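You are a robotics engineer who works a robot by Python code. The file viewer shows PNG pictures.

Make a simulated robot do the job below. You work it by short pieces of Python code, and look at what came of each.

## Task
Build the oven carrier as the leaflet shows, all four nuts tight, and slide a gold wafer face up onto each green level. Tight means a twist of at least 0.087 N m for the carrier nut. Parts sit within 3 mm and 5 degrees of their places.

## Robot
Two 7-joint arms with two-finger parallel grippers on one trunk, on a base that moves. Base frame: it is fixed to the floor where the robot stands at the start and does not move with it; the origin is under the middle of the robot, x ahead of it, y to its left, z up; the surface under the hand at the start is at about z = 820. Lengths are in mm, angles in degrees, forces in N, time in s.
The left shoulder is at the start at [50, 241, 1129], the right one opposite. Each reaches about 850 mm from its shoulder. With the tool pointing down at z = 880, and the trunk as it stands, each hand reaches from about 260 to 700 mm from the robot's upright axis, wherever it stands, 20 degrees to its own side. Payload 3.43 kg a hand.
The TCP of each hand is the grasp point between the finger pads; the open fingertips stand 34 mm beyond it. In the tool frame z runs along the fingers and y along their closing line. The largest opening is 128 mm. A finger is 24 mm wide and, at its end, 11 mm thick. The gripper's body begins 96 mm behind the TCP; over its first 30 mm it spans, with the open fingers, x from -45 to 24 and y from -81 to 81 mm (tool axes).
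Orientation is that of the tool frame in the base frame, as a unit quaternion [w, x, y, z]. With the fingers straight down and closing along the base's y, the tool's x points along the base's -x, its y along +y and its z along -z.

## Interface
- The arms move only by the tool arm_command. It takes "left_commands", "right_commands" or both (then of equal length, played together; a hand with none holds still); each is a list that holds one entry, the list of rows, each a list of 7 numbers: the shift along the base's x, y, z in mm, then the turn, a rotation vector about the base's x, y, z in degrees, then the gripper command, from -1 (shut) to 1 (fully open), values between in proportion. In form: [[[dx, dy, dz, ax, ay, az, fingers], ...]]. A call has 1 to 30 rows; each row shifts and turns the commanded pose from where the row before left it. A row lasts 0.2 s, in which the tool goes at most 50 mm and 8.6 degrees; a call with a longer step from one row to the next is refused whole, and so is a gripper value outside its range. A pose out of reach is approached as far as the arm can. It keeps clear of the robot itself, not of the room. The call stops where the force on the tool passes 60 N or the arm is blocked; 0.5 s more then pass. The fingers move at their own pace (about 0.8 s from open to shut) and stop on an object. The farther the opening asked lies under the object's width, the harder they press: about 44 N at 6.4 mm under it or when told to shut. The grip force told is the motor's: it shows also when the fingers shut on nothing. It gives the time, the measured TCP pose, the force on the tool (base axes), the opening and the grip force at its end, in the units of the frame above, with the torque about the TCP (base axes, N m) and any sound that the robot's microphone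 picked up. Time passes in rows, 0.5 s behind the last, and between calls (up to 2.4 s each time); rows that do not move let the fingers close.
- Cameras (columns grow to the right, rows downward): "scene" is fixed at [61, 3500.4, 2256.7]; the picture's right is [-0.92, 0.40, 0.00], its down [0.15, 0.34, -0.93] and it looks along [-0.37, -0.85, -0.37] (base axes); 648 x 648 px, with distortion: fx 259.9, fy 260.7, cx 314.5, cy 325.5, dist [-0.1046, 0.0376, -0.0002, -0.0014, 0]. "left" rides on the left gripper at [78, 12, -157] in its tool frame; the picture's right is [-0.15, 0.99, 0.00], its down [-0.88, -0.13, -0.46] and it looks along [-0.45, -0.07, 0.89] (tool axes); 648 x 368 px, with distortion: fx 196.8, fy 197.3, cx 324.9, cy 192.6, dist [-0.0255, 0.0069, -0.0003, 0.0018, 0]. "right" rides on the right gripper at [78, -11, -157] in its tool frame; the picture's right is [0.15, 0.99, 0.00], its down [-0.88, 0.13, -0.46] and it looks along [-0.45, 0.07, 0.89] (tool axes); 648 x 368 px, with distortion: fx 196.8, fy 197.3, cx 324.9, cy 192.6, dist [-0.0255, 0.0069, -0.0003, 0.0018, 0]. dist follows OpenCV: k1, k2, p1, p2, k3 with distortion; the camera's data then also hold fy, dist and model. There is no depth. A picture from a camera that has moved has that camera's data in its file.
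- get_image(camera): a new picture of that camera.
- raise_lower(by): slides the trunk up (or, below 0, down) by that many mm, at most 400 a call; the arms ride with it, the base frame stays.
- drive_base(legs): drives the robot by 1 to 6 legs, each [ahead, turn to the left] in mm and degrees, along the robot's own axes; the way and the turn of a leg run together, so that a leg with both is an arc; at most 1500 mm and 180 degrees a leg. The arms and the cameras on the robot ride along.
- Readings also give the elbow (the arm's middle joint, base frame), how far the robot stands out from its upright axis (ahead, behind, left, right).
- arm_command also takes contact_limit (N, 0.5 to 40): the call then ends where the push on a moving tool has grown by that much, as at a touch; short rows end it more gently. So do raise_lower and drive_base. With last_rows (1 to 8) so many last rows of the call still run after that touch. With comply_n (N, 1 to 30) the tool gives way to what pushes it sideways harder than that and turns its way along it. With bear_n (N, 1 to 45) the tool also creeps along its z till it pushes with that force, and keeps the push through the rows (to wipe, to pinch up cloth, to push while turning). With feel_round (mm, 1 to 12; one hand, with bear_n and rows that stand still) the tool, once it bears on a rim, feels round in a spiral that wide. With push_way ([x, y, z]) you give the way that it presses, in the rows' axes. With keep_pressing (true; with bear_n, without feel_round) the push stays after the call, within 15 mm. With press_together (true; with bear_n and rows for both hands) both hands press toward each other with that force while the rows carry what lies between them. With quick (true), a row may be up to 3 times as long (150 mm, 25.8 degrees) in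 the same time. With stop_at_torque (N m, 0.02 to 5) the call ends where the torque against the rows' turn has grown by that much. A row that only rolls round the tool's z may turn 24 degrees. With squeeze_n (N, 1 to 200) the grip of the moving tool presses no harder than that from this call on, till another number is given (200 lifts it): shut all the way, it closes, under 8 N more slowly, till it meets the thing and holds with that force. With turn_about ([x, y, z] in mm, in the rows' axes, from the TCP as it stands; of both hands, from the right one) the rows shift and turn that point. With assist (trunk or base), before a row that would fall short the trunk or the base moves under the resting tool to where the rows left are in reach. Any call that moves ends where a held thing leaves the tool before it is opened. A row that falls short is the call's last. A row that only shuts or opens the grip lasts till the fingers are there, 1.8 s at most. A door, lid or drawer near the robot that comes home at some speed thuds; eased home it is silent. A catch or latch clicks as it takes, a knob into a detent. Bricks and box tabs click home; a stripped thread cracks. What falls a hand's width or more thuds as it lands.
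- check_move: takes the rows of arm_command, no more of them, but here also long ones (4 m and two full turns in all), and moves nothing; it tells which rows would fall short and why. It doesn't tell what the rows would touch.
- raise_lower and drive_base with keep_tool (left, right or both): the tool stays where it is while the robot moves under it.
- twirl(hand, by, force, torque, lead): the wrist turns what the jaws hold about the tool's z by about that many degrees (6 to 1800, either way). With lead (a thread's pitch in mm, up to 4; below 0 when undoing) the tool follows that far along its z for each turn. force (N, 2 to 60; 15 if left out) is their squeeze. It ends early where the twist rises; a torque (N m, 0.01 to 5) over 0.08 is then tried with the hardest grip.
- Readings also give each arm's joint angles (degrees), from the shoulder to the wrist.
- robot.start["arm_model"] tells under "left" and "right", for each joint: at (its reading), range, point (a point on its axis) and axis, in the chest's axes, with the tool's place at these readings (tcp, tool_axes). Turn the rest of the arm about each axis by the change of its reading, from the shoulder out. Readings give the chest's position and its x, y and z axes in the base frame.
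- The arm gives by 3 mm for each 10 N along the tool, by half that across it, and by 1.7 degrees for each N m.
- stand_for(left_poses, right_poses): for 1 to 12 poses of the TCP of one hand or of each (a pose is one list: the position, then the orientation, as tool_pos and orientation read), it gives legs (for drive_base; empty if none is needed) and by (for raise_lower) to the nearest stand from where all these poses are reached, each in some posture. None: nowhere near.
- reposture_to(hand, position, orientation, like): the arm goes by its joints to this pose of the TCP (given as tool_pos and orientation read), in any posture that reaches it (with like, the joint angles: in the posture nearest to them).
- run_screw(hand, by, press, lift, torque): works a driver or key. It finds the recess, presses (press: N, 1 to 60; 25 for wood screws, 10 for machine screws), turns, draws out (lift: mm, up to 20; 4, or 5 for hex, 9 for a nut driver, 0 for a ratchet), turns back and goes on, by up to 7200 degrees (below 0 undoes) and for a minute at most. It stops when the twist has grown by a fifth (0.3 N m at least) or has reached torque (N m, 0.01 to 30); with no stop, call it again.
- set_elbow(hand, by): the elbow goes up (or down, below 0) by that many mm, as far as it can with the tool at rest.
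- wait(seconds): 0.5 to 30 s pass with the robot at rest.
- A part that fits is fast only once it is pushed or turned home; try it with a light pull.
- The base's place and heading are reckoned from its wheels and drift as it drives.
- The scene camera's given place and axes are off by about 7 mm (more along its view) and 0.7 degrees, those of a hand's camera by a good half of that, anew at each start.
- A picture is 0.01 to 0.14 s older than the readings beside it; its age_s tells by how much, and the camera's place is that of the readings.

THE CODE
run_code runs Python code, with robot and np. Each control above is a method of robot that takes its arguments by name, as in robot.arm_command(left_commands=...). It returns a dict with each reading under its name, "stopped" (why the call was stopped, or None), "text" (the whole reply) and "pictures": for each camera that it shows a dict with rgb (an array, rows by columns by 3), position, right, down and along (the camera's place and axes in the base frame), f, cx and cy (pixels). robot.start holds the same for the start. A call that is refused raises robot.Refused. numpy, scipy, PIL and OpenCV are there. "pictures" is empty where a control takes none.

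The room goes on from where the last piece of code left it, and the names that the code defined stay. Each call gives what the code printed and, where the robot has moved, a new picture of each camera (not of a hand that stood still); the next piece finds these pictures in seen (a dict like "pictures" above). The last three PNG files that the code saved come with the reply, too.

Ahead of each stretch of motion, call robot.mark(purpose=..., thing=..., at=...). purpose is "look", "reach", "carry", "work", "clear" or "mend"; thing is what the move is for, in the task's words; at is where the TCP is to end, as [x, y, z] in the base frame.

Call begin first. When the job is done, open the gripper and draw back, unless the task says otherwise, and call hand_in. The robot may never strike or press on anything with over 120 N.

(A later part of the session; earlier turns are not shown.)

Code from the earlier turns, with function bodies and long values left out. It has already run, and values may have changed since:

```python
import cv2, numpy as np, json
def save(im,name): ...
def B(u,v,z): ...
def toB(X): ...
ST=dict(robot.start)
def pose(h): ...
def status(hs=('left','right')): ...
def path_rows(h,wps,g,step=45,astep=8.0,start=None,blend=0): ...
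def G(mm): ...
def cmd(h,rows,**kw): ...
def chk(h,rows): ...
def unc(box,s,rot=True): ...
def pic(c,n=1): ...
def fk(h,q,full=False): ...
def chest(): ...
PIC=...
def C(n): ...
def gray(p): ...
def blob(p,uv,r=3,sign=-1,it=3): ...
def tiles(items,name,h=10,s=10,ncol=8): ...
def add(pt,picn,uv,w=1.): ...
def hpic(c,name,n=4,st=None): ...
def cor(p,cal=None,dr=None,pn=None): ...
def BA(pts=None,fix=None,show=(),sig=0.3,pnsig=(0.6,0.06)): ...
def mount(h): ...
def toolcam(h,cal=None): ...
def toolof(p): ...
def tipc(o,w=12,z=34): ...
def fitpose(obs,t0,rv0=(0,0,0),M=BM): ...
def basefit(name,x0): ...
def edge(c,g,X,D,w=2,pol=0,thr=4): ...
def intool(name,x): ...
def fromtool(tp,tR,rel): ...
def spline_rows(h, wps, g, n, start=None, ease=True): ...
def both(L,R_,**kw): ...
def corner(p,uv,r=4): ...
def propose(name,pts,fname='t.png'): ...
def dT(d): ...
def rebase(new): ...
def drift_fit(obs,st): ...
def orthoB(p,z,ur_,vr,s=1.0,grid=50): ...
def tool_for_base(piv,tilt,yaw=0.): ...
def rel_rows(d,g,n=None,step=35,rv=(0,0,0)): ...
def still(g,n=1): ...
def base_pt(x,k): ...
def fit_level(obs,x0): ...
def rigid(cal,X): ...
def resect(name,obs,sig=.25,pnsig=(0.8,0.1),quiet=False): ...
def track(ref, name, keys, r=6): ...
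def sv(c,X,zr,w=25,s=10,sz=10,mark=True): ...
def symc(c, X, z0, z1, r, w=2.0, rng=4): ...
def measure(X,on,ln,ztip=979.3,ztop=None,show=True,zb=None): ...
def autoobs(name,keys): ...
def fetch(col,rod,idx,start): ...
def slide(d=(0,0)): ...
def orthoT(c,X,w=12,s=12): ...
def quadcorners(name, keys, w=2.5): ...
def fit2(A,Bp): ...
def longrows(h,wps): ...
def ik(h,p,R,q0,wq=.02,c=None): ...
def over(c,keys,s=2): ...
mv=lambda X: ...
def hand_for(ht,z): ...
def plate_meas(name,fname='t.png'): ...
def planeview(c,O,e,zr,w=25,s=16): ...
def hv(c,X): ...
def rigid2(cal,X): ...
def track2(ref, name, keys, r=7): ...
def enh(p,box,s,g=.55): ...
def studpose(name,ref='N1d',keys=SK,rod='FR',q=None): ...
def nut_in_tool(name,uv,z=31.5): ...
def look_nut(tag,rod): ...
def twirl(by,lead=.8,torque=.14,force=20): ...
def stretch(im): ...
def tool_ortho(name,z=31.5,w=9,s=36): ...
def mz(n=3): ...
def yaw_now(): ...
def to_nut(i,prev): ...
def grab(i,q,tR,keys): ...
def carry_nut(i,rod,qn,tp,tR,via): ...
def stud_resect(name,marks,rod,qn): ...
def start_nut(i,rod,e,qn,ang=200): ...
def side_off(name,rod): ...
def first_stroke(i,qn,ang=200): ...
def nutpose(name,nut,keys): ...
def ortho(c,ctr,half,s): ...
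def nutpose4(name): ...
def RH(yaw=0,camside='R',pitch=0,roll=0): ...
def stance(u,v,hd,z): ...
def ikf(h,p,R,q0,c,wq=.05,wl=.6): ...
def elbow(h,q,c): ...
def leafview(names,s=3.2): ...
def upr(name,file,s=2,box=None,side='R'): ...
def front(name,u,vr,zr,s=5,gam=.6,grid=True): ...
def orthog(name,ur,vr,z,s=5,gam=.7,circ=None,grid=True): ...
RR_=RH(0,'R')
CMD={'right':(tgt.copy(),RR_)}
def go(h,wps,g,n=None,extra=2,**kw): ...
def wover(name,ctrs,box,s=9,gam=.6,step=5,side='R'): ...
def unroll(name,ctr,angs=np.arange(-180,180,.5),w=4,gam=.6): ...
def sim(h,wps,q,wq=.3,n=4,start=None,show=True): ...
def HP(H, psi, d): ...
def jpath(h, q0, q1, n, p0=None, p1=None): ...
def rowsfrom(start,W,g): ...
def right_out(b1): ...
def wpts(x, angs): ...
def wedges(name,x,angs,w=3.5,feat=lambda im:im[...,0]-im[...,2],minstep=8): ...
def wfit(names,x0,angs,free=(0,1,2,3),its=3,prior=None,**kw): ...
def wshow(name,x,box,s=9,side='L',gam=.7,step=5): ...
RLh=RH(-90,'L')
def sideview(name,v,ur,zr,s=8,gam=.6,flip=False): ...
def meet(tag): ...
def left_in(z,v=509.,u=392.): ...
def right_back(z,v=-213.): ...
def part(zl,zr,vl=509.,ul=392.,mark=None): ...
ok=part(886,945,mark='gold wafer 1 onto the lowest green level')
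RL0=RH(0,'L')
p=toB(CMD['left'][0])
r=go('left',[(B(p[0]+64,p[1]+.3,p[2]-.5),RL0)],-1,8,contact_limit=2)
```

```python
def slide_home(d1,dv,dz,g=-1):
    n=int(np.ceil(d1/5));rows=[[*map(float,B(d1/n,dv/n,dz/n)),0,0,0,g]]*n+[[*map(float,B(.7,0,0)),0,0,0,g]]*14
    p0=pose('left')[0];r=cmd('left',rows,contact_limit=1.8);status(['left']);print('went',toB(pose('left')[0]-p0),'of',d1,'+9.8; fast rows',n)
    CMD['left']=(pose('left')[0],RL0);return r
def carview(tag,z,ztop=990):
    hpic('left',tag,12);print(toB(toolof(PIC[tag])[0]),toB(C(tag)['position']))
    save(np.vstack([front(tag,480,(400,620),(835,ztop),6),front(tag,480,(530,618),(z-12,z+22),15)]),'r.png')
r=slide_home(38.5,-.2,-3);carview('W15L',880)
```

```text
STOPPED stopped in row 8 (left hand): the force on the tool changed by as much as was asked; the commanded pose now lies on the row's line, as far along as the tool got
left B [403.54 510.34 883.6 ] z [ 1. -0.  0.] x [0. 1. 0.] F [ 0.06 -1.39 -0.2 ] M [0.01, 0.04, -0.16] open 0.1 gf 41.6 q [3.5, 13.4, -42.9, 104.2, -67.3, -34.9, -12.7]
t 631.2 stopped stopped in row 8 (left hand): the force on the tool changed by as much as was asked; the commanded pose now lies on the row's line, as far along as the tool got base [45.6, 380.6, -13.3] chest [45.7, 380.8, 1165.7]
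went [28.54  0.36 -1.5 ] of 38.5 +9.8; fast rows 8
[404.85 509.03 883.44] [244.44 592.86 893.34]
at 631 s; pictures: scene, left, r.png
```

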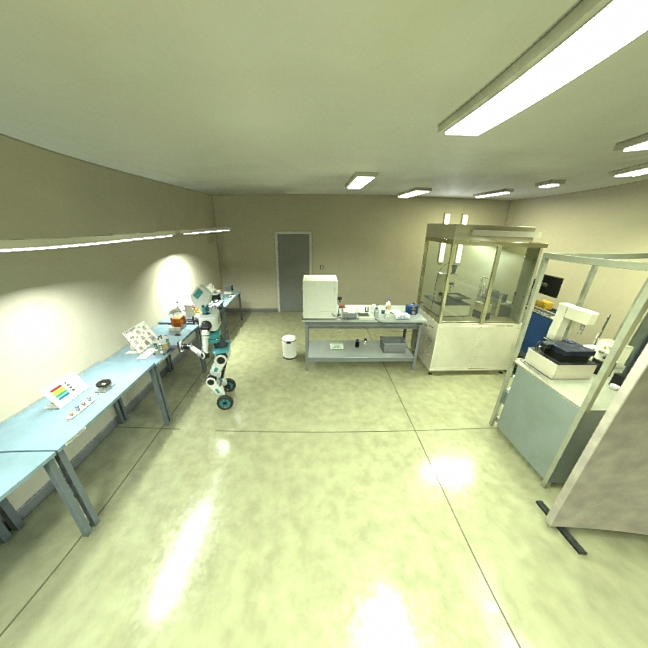

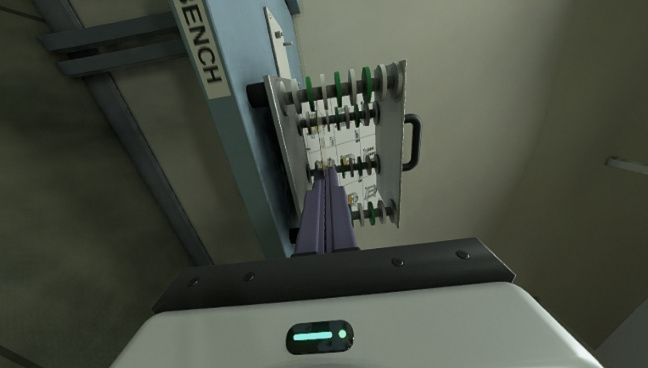

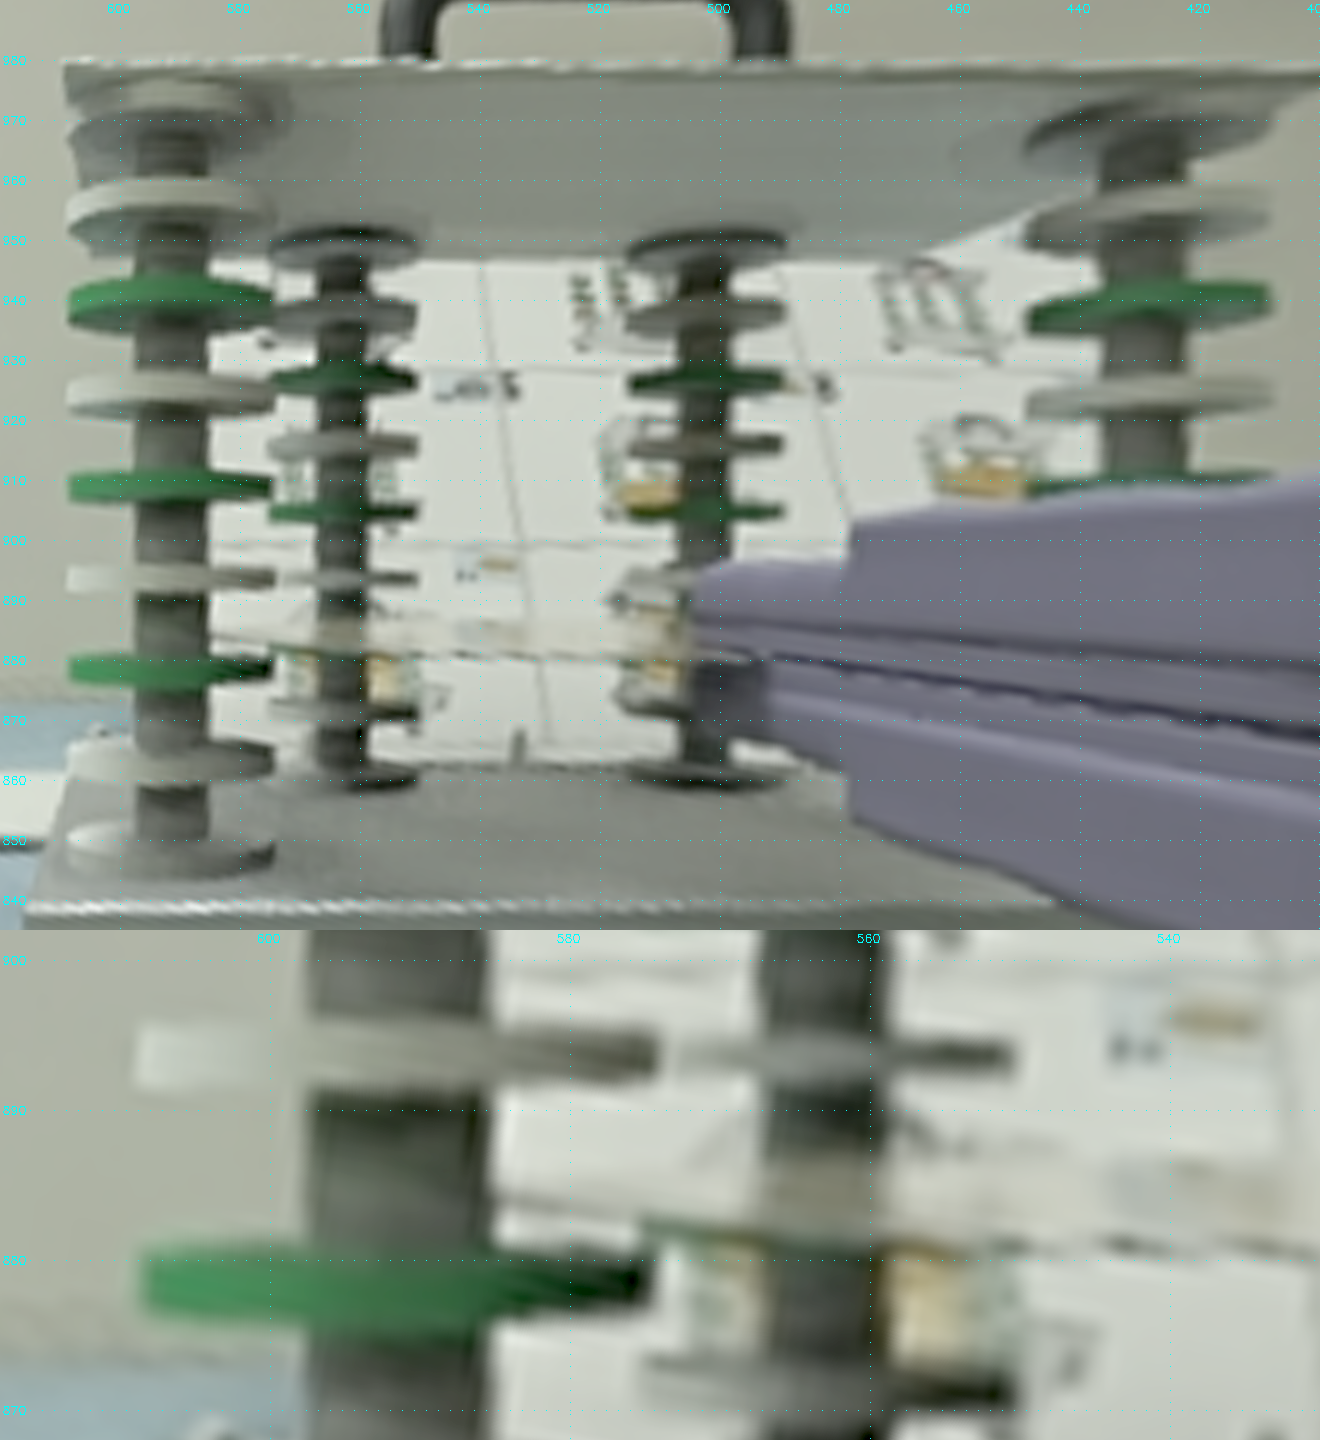

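```python
def slide_home(d1,dv,dz,g=-1,lim=2.5,first=None):
    n=int(np.ceil(d1/5));rows=[[*map(float,B(d1/n,dv/n,dz/n)),0,0,0,g]]*n+[[*map(float,B(.7,0,0)),0,0,0,g]]*14
    if first is not None: rows[0]=[*map(float,np.array(rows[0][:3])+B(*first)),0,0,0,g]
    p0=pose('left')[0];r=cmd('left',rows,contact_limit=lim);status(['left']);print('went',toB(pose('left')[0]-p0),'of',d1,'+9.8; fast rows',n)
    CMD['left']=(pose('left')[0],RL0);return r
r=slide_home(9,0,-1.8,first=(0,-1.1,0));carview('W16L',880)
```

```text
left B [421.95 507.91 881.6 ] z [1.   0.   0.01] x [-0.  1.  0.] F [ 0.14  0.17 -0.1 ] M [0.01, 0.03, 0.02] open 0.1 gf 41.4 q [6.0, 11.6, -42.5, 100.6, -67.3, -34.2, -12.3]
t 634.7 stopped None base [45.6, 380.6, -13.3] chest [45.8, 381.0, 1165.7]
went [18.41 -2.43 -2.  ] of 9 +9.8; fast rows 2
[421.12 506.58 880.67] [260.44 589.92 890.33]
at 635 s; pictures: scene, left, r.png
```

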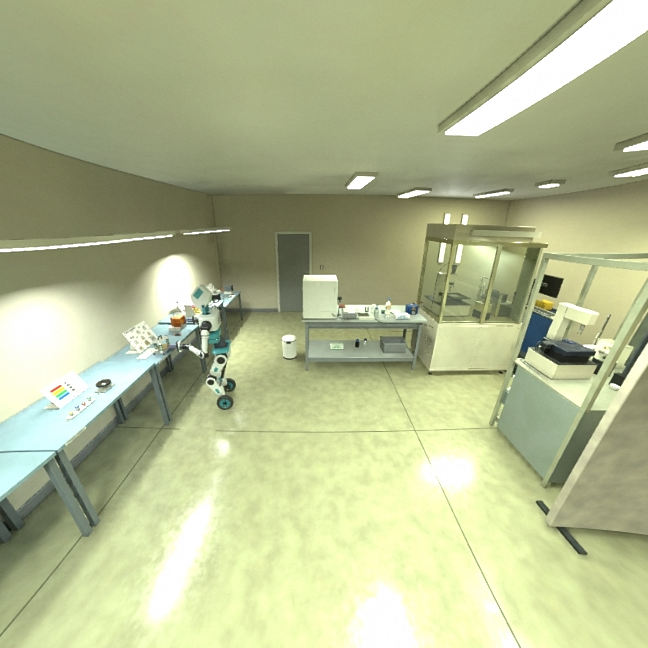

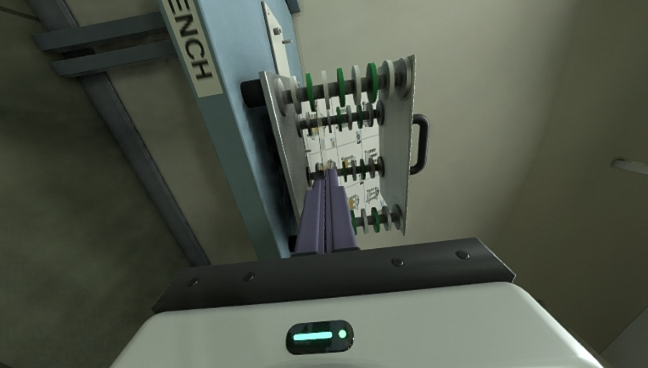

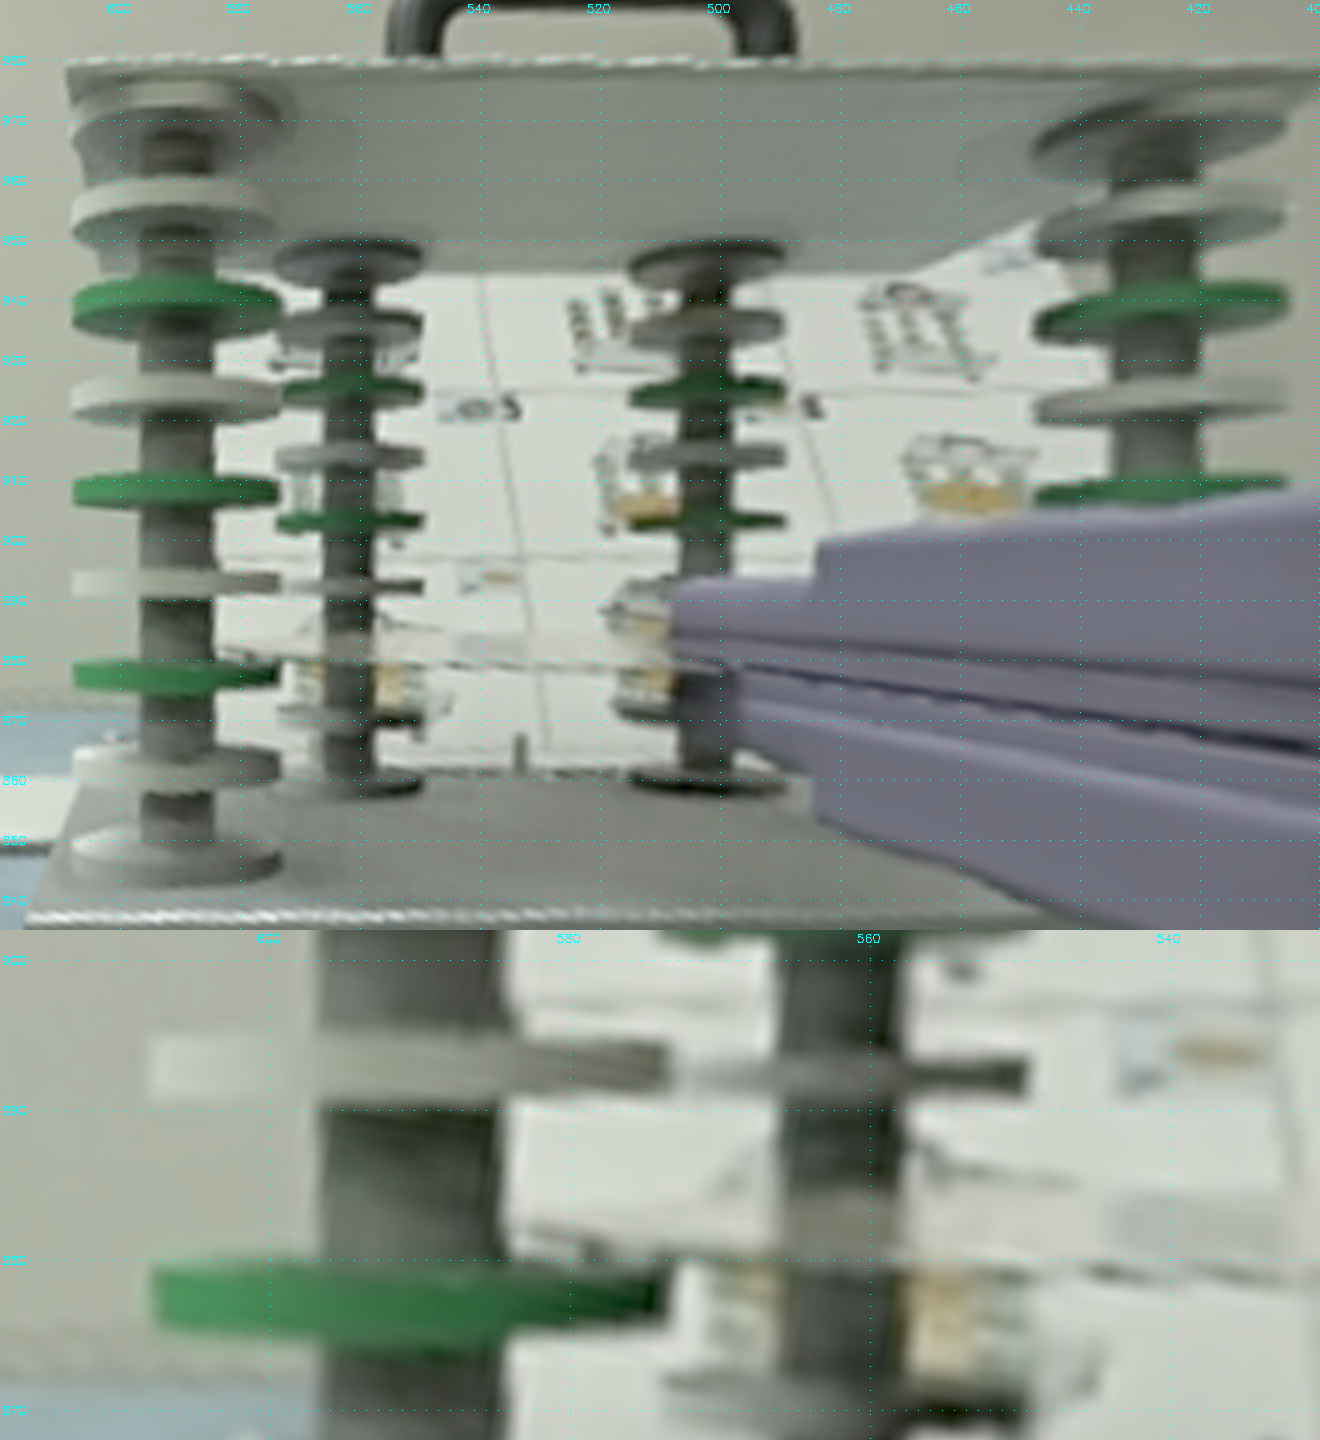

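```python
p0=pose('left')[0]
rows=[[*map(float,B(.6,.5,-.3)),0,0,0,-1]]*2+[[*map(float,B(.6,0,0)),0,0,0,-1]]*9
r=cmd('left',rows,contact_limit=1.8);status(['left']);print(toB(pose('left')[0]-p0));CMD['left']=(pose('left')[0],RL0)
carview('W17L',880)
```

```text
STOPPED stopped in row 2 (left hand): the force on the tool changed by as much as was asked; the commanded pose now lies on the row's line, as far along as the tool got
left B [422.   508.04 881.6 ] z [1.   0.   0.01] x [-0.  1.  0.] F [-0.34 -0.48  0.9 ] M [0.02, 0.0, 0.0] open 0.1 gf 41.3 q [6.0, 11.6, -42.5, 100.6, -67.3, -34.1, -12.3]
t 635.7 stopped stopped in row 2 (left hand): the force on the tool changed by as much as was asked; the commanded pose now lies on the row's line, as far along as the tool got base [45.6, 380.6, -13.3] chest [45.8, 381.0, 1165.7]
[0.05 0.13 0.  ]
[421.19 506.74 880.65] [260.49 590.05 890.33]
at 636 s; pictures: scene, r.png
```

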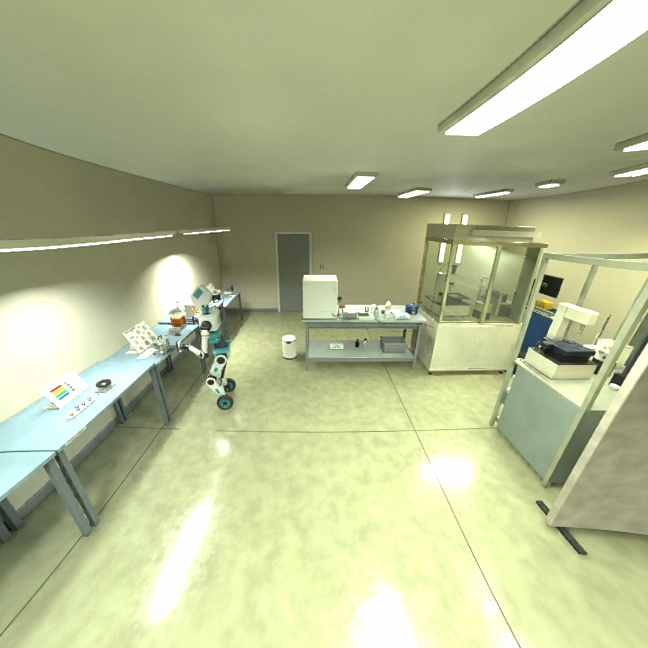

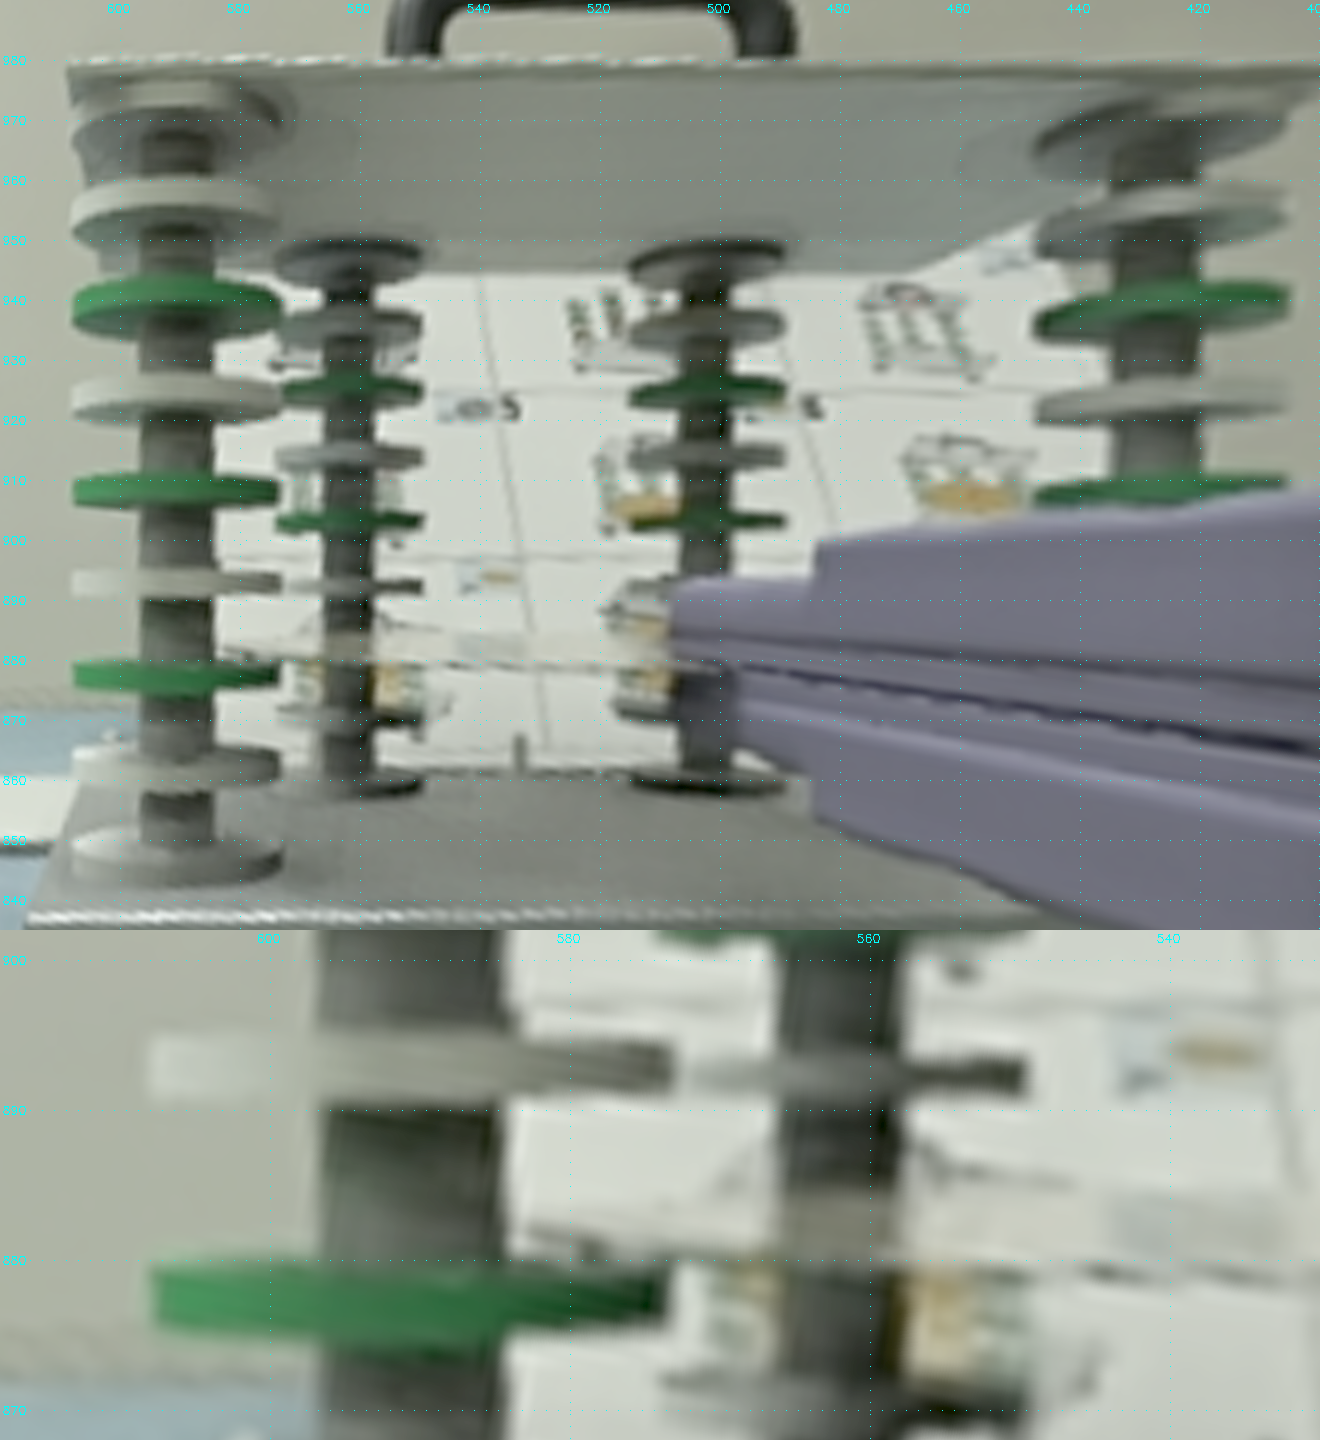

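```python
p0=pose('left')[0]
rows=[[*map(float,B(.6,.5,-.3)),0,0,0,-1]]*2+[[*map(float,B(.6,0,0)),0,0,0,-1]]*9
r=cmd('left',rows,contact_limit=3);status(['left']);print(toB(pose('left')[0]-p0));CMD['left']=(pose('left')[0],RL0)
carview('W18L',880)
```

```text
STOPPED stopped in row 4 (left hand): the force on the tool changed by as much as was asked; the commanded pose now lies on the row's line, as far along as the tool got
left B [422.01 508.26 881.4 ] z [1.   0.   0.01] x [-0.  1.  0.] F [-1.28 -0.56  0.  ] M [0.01, 0.01, 0.02] open 0.1 gf 41.9 q [6.0, 11.6, -42.4, 100.6, -67.4, -34.1, -12.2]
t 636.9 stopped stopped in row 4 (left hand): the force on the tool changed by as much as was asked; the commanded pose now lies on the row's line, as far along as the tool got base [45.6, 380.6, -13.3] chest [45.7, 381.1, 1165.7]
[ 0.01  0.22 -0.2 ]
[421.13 506.95 880.49] [260.41 590.23 890.13]
at 637 s; pictures: scene, r.png
```

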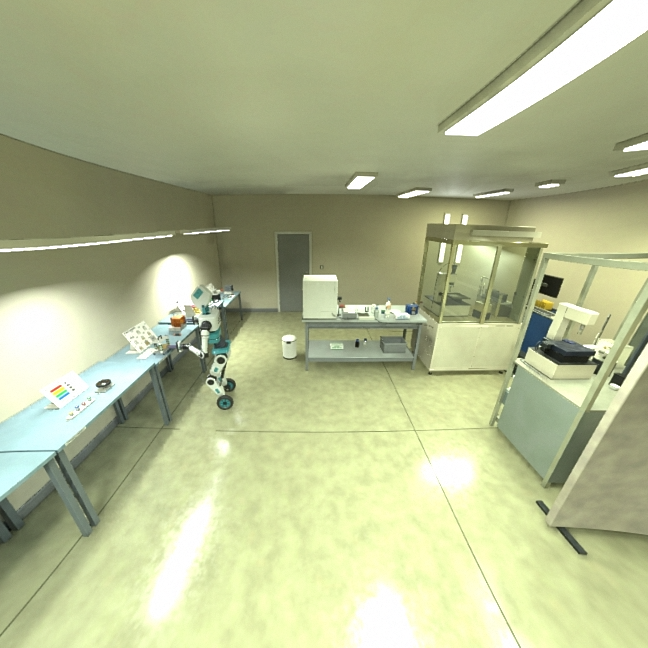

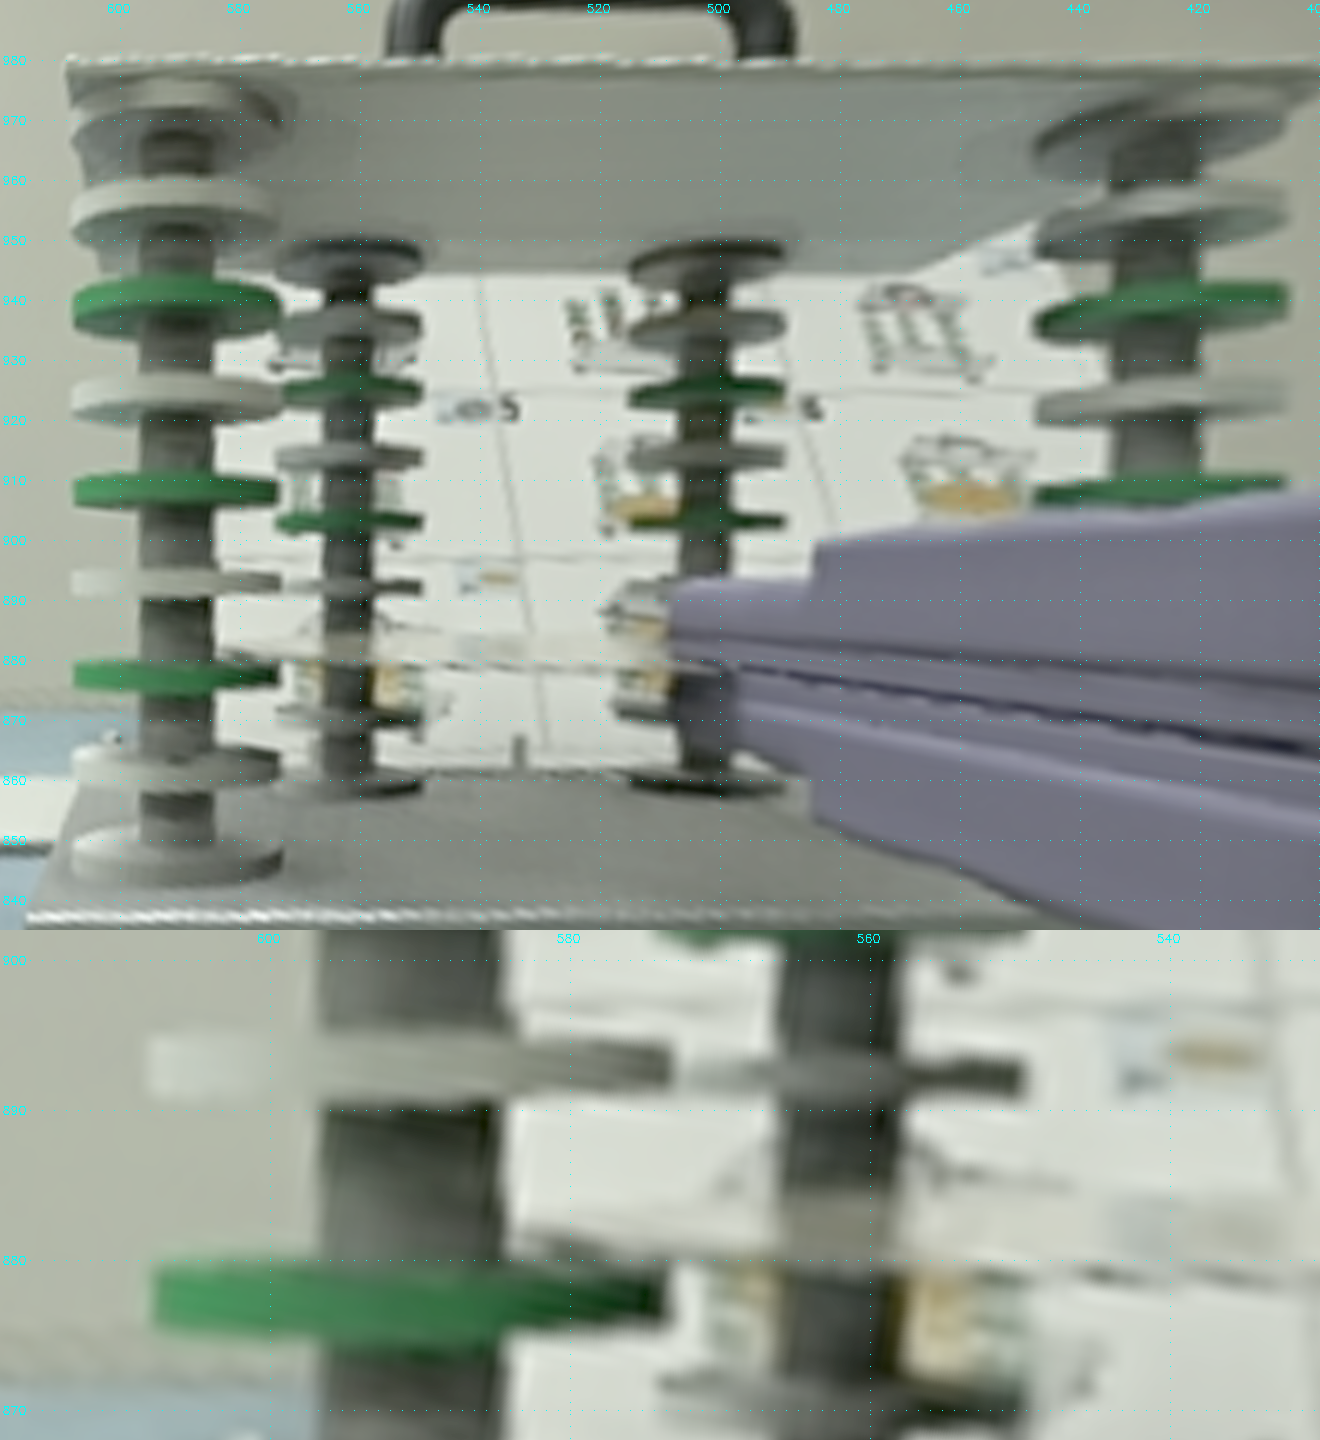

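```python
def release(i,tag,z):
    p=pose('left')[0]
    robot.mark(purpose='clear',thing=f'gold wafer {i}',at=list(map(float,p+B(-55,0,0))))
    r=cmd('left',still(G(12),1));
    r=cmd('left',[[*map(float,B(-d,0,0)),0,0,0,G(12)] for d in (5,10,14,14,8,4)]+still(G(12),1));status(['left'])
    CMD['left']=(p+B(-55,0,0),RL0);carview(tag,z)
release(1,'W19L',880)
print(toB(toolof(PIC['W13R'])[0]),toB(C('W13R')['position']))
hpic('right','W19R',12);print(toB(toolof(PIC['W19R'])[0]),toB(C('W19R')['position']))
save(front('W19R',577,(-310,-150),(900,1000),9),'s.png')
```

```text
left B [365.33 509.36 880.9 ] z [1.   0.   0.01] x [-0.  1.  0.] F [0.32 1.01 0.6 ] M [0.0, 0.02, 0.0] open 12.1 gf 0.2 q [-2.5, 15.2, -43.5, 109.5, -71.5, -36.3, -11.6]
t 639.4 stopped None base [45.6, 380.6, -13.3] chest [45.8, 381.0, 1165.7]
[366.72 507.29 880.18] [205.96 590.45 890.14]
[ 520.39 -211.95  944.  ] [ 360.82 -291.55  952.8 ]
[ 520.42 -211.77  943.89] [ 360.87 -291.42  952.7 ]
at 639 s; pictures: scene, left, r.png, s.png
```

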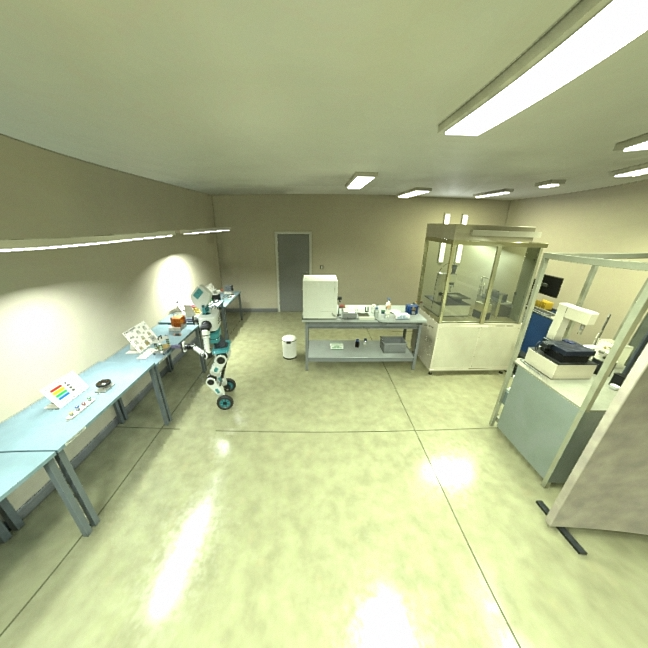

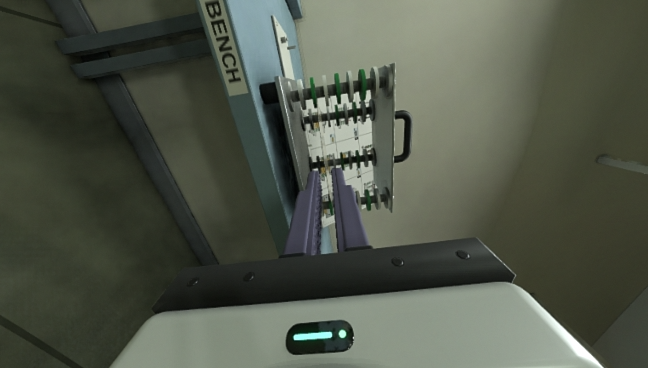

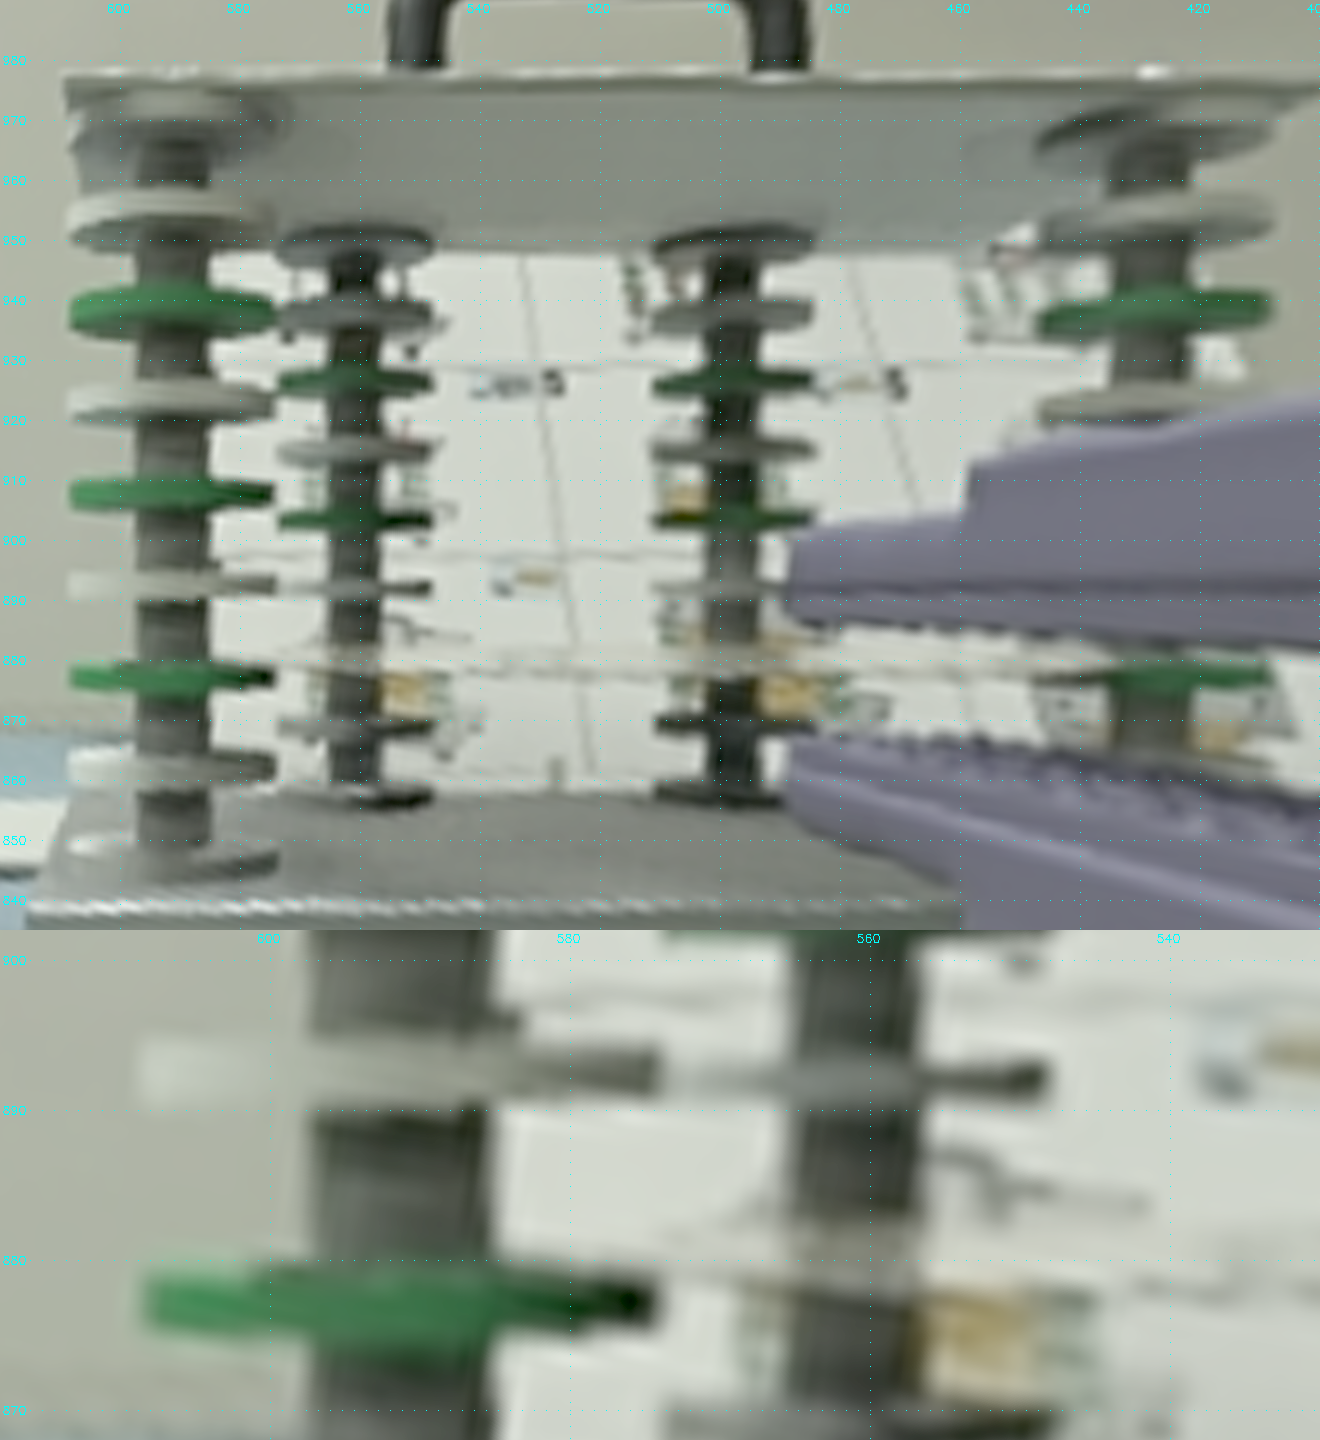

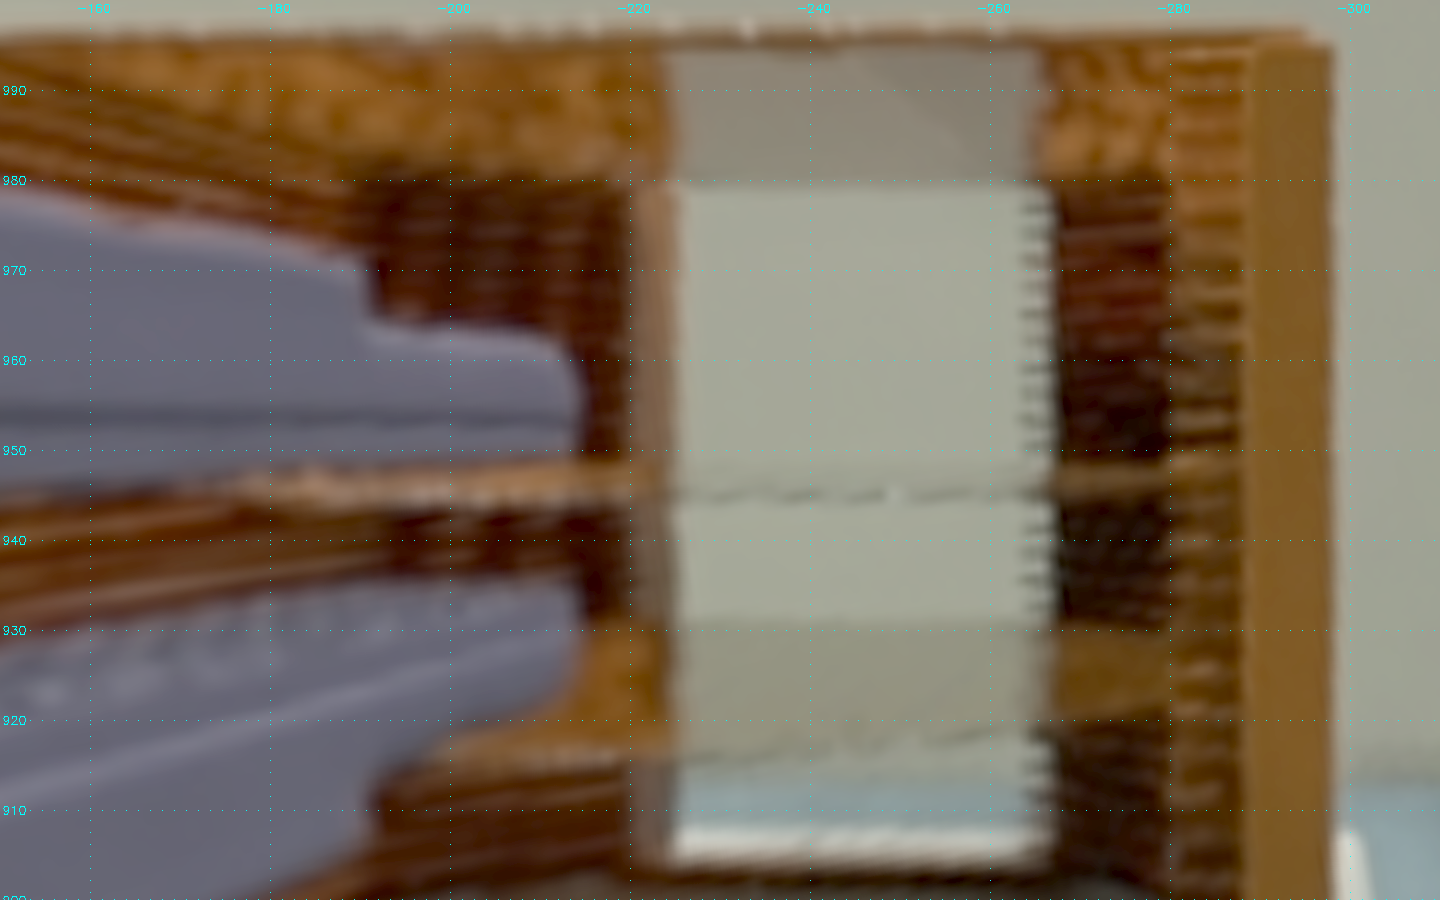

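```python
robot.mark(purpose='reach',thing='gold wafer 2 in the cassette',at=list(map(float,B(565.5,-213.5,945))))
p=toB(CMD['right'][0]);print(p)
r=go('right',[(B(566,-213.5,p[2]+1.3),RR_)],G(11.5),8,contact_limit=2.5)
def casview(tag,z):
    hpic('right',tag,12);print(toB(toolof(PIC[tag])[0]),toB(C(tag)['position']),ST['right_mean force'])
    save(front(tag,590,(-280,-170),(z-25,z+25),13),'r.png')
casview('W20R',944)
```

```text
[ 521. -213.  945.]
right B [ 565.68 -212.72  945.  ] z [ 1. -0. -0.] x [-0. -1.  0.] F [-0.52  0.43  0.2 ] M [-0.05, 0.01, -0.01] open 11.7 gf 0.0 q [50.7, 79.9, -88.6, 63.1, 84.9, 37.2, -75.9]
t 642.3 stopped None base [45.6, 380.6, -13.3] chest [45.8, 381.0, 1165.7]
[ 565.7  -213.79  943.72] [ 406.29 -293.72  952.49] [0.0, 0.28, -0.06]
at 642 s; pictures: scene, right, r.png
```

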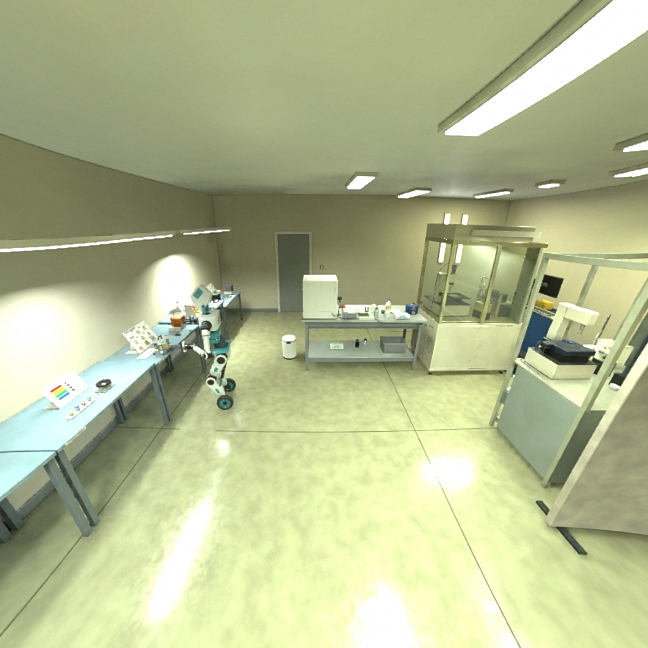

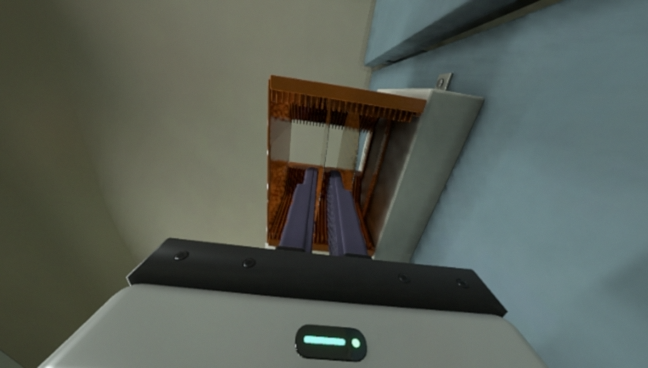

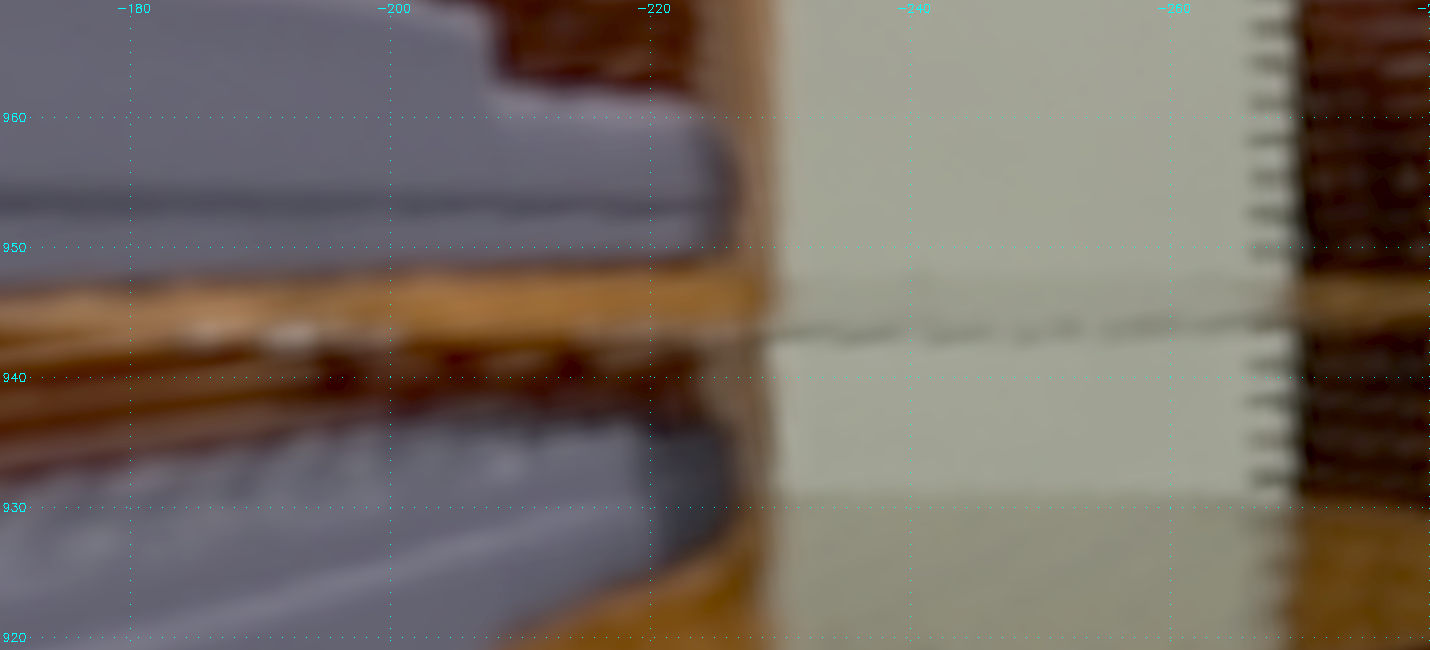

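```python
r=cmd('right',[[0,0,.9,0,0,0,G(11.5)]]+still(-1,3),squeeze_n=7.5);CMD['right']=(CMD['right'][0]+[0,0,.9],RR_);status(['right'])
print([l for l in r['text'].split('\n') if not l.startswith(('left_','right_','trunk','robot x','stands','chest'))])
casview('W21R',944)
```

```text
right B [ 565.23 -213.46  945.7 ] z [ 1.   -0.01 -0.  ] x [-0.01 -1.   -0.01] F [ 0.35 -0.06  2.7 ] M [0.12, -0.18, -0.02] open 0.1 gf 38.8 q [50.7, 79.8, -88.6, 62.8, 84.8, 37.5, -75.4]
t 644.0 stopped None base [45.6, 380.6, -13.3] chest [45.6, 381.3, 1165.8]
['clock: 644.0', "right joints allow a turn about the tool's z of: [250.0, -90.0]"]
[ 565.59 -213.61  946.14] [ 406.1  -293.48  953.87] [0.18, -0.13, 1.8]
at 644 s; pictures: scene, right, r.png
```

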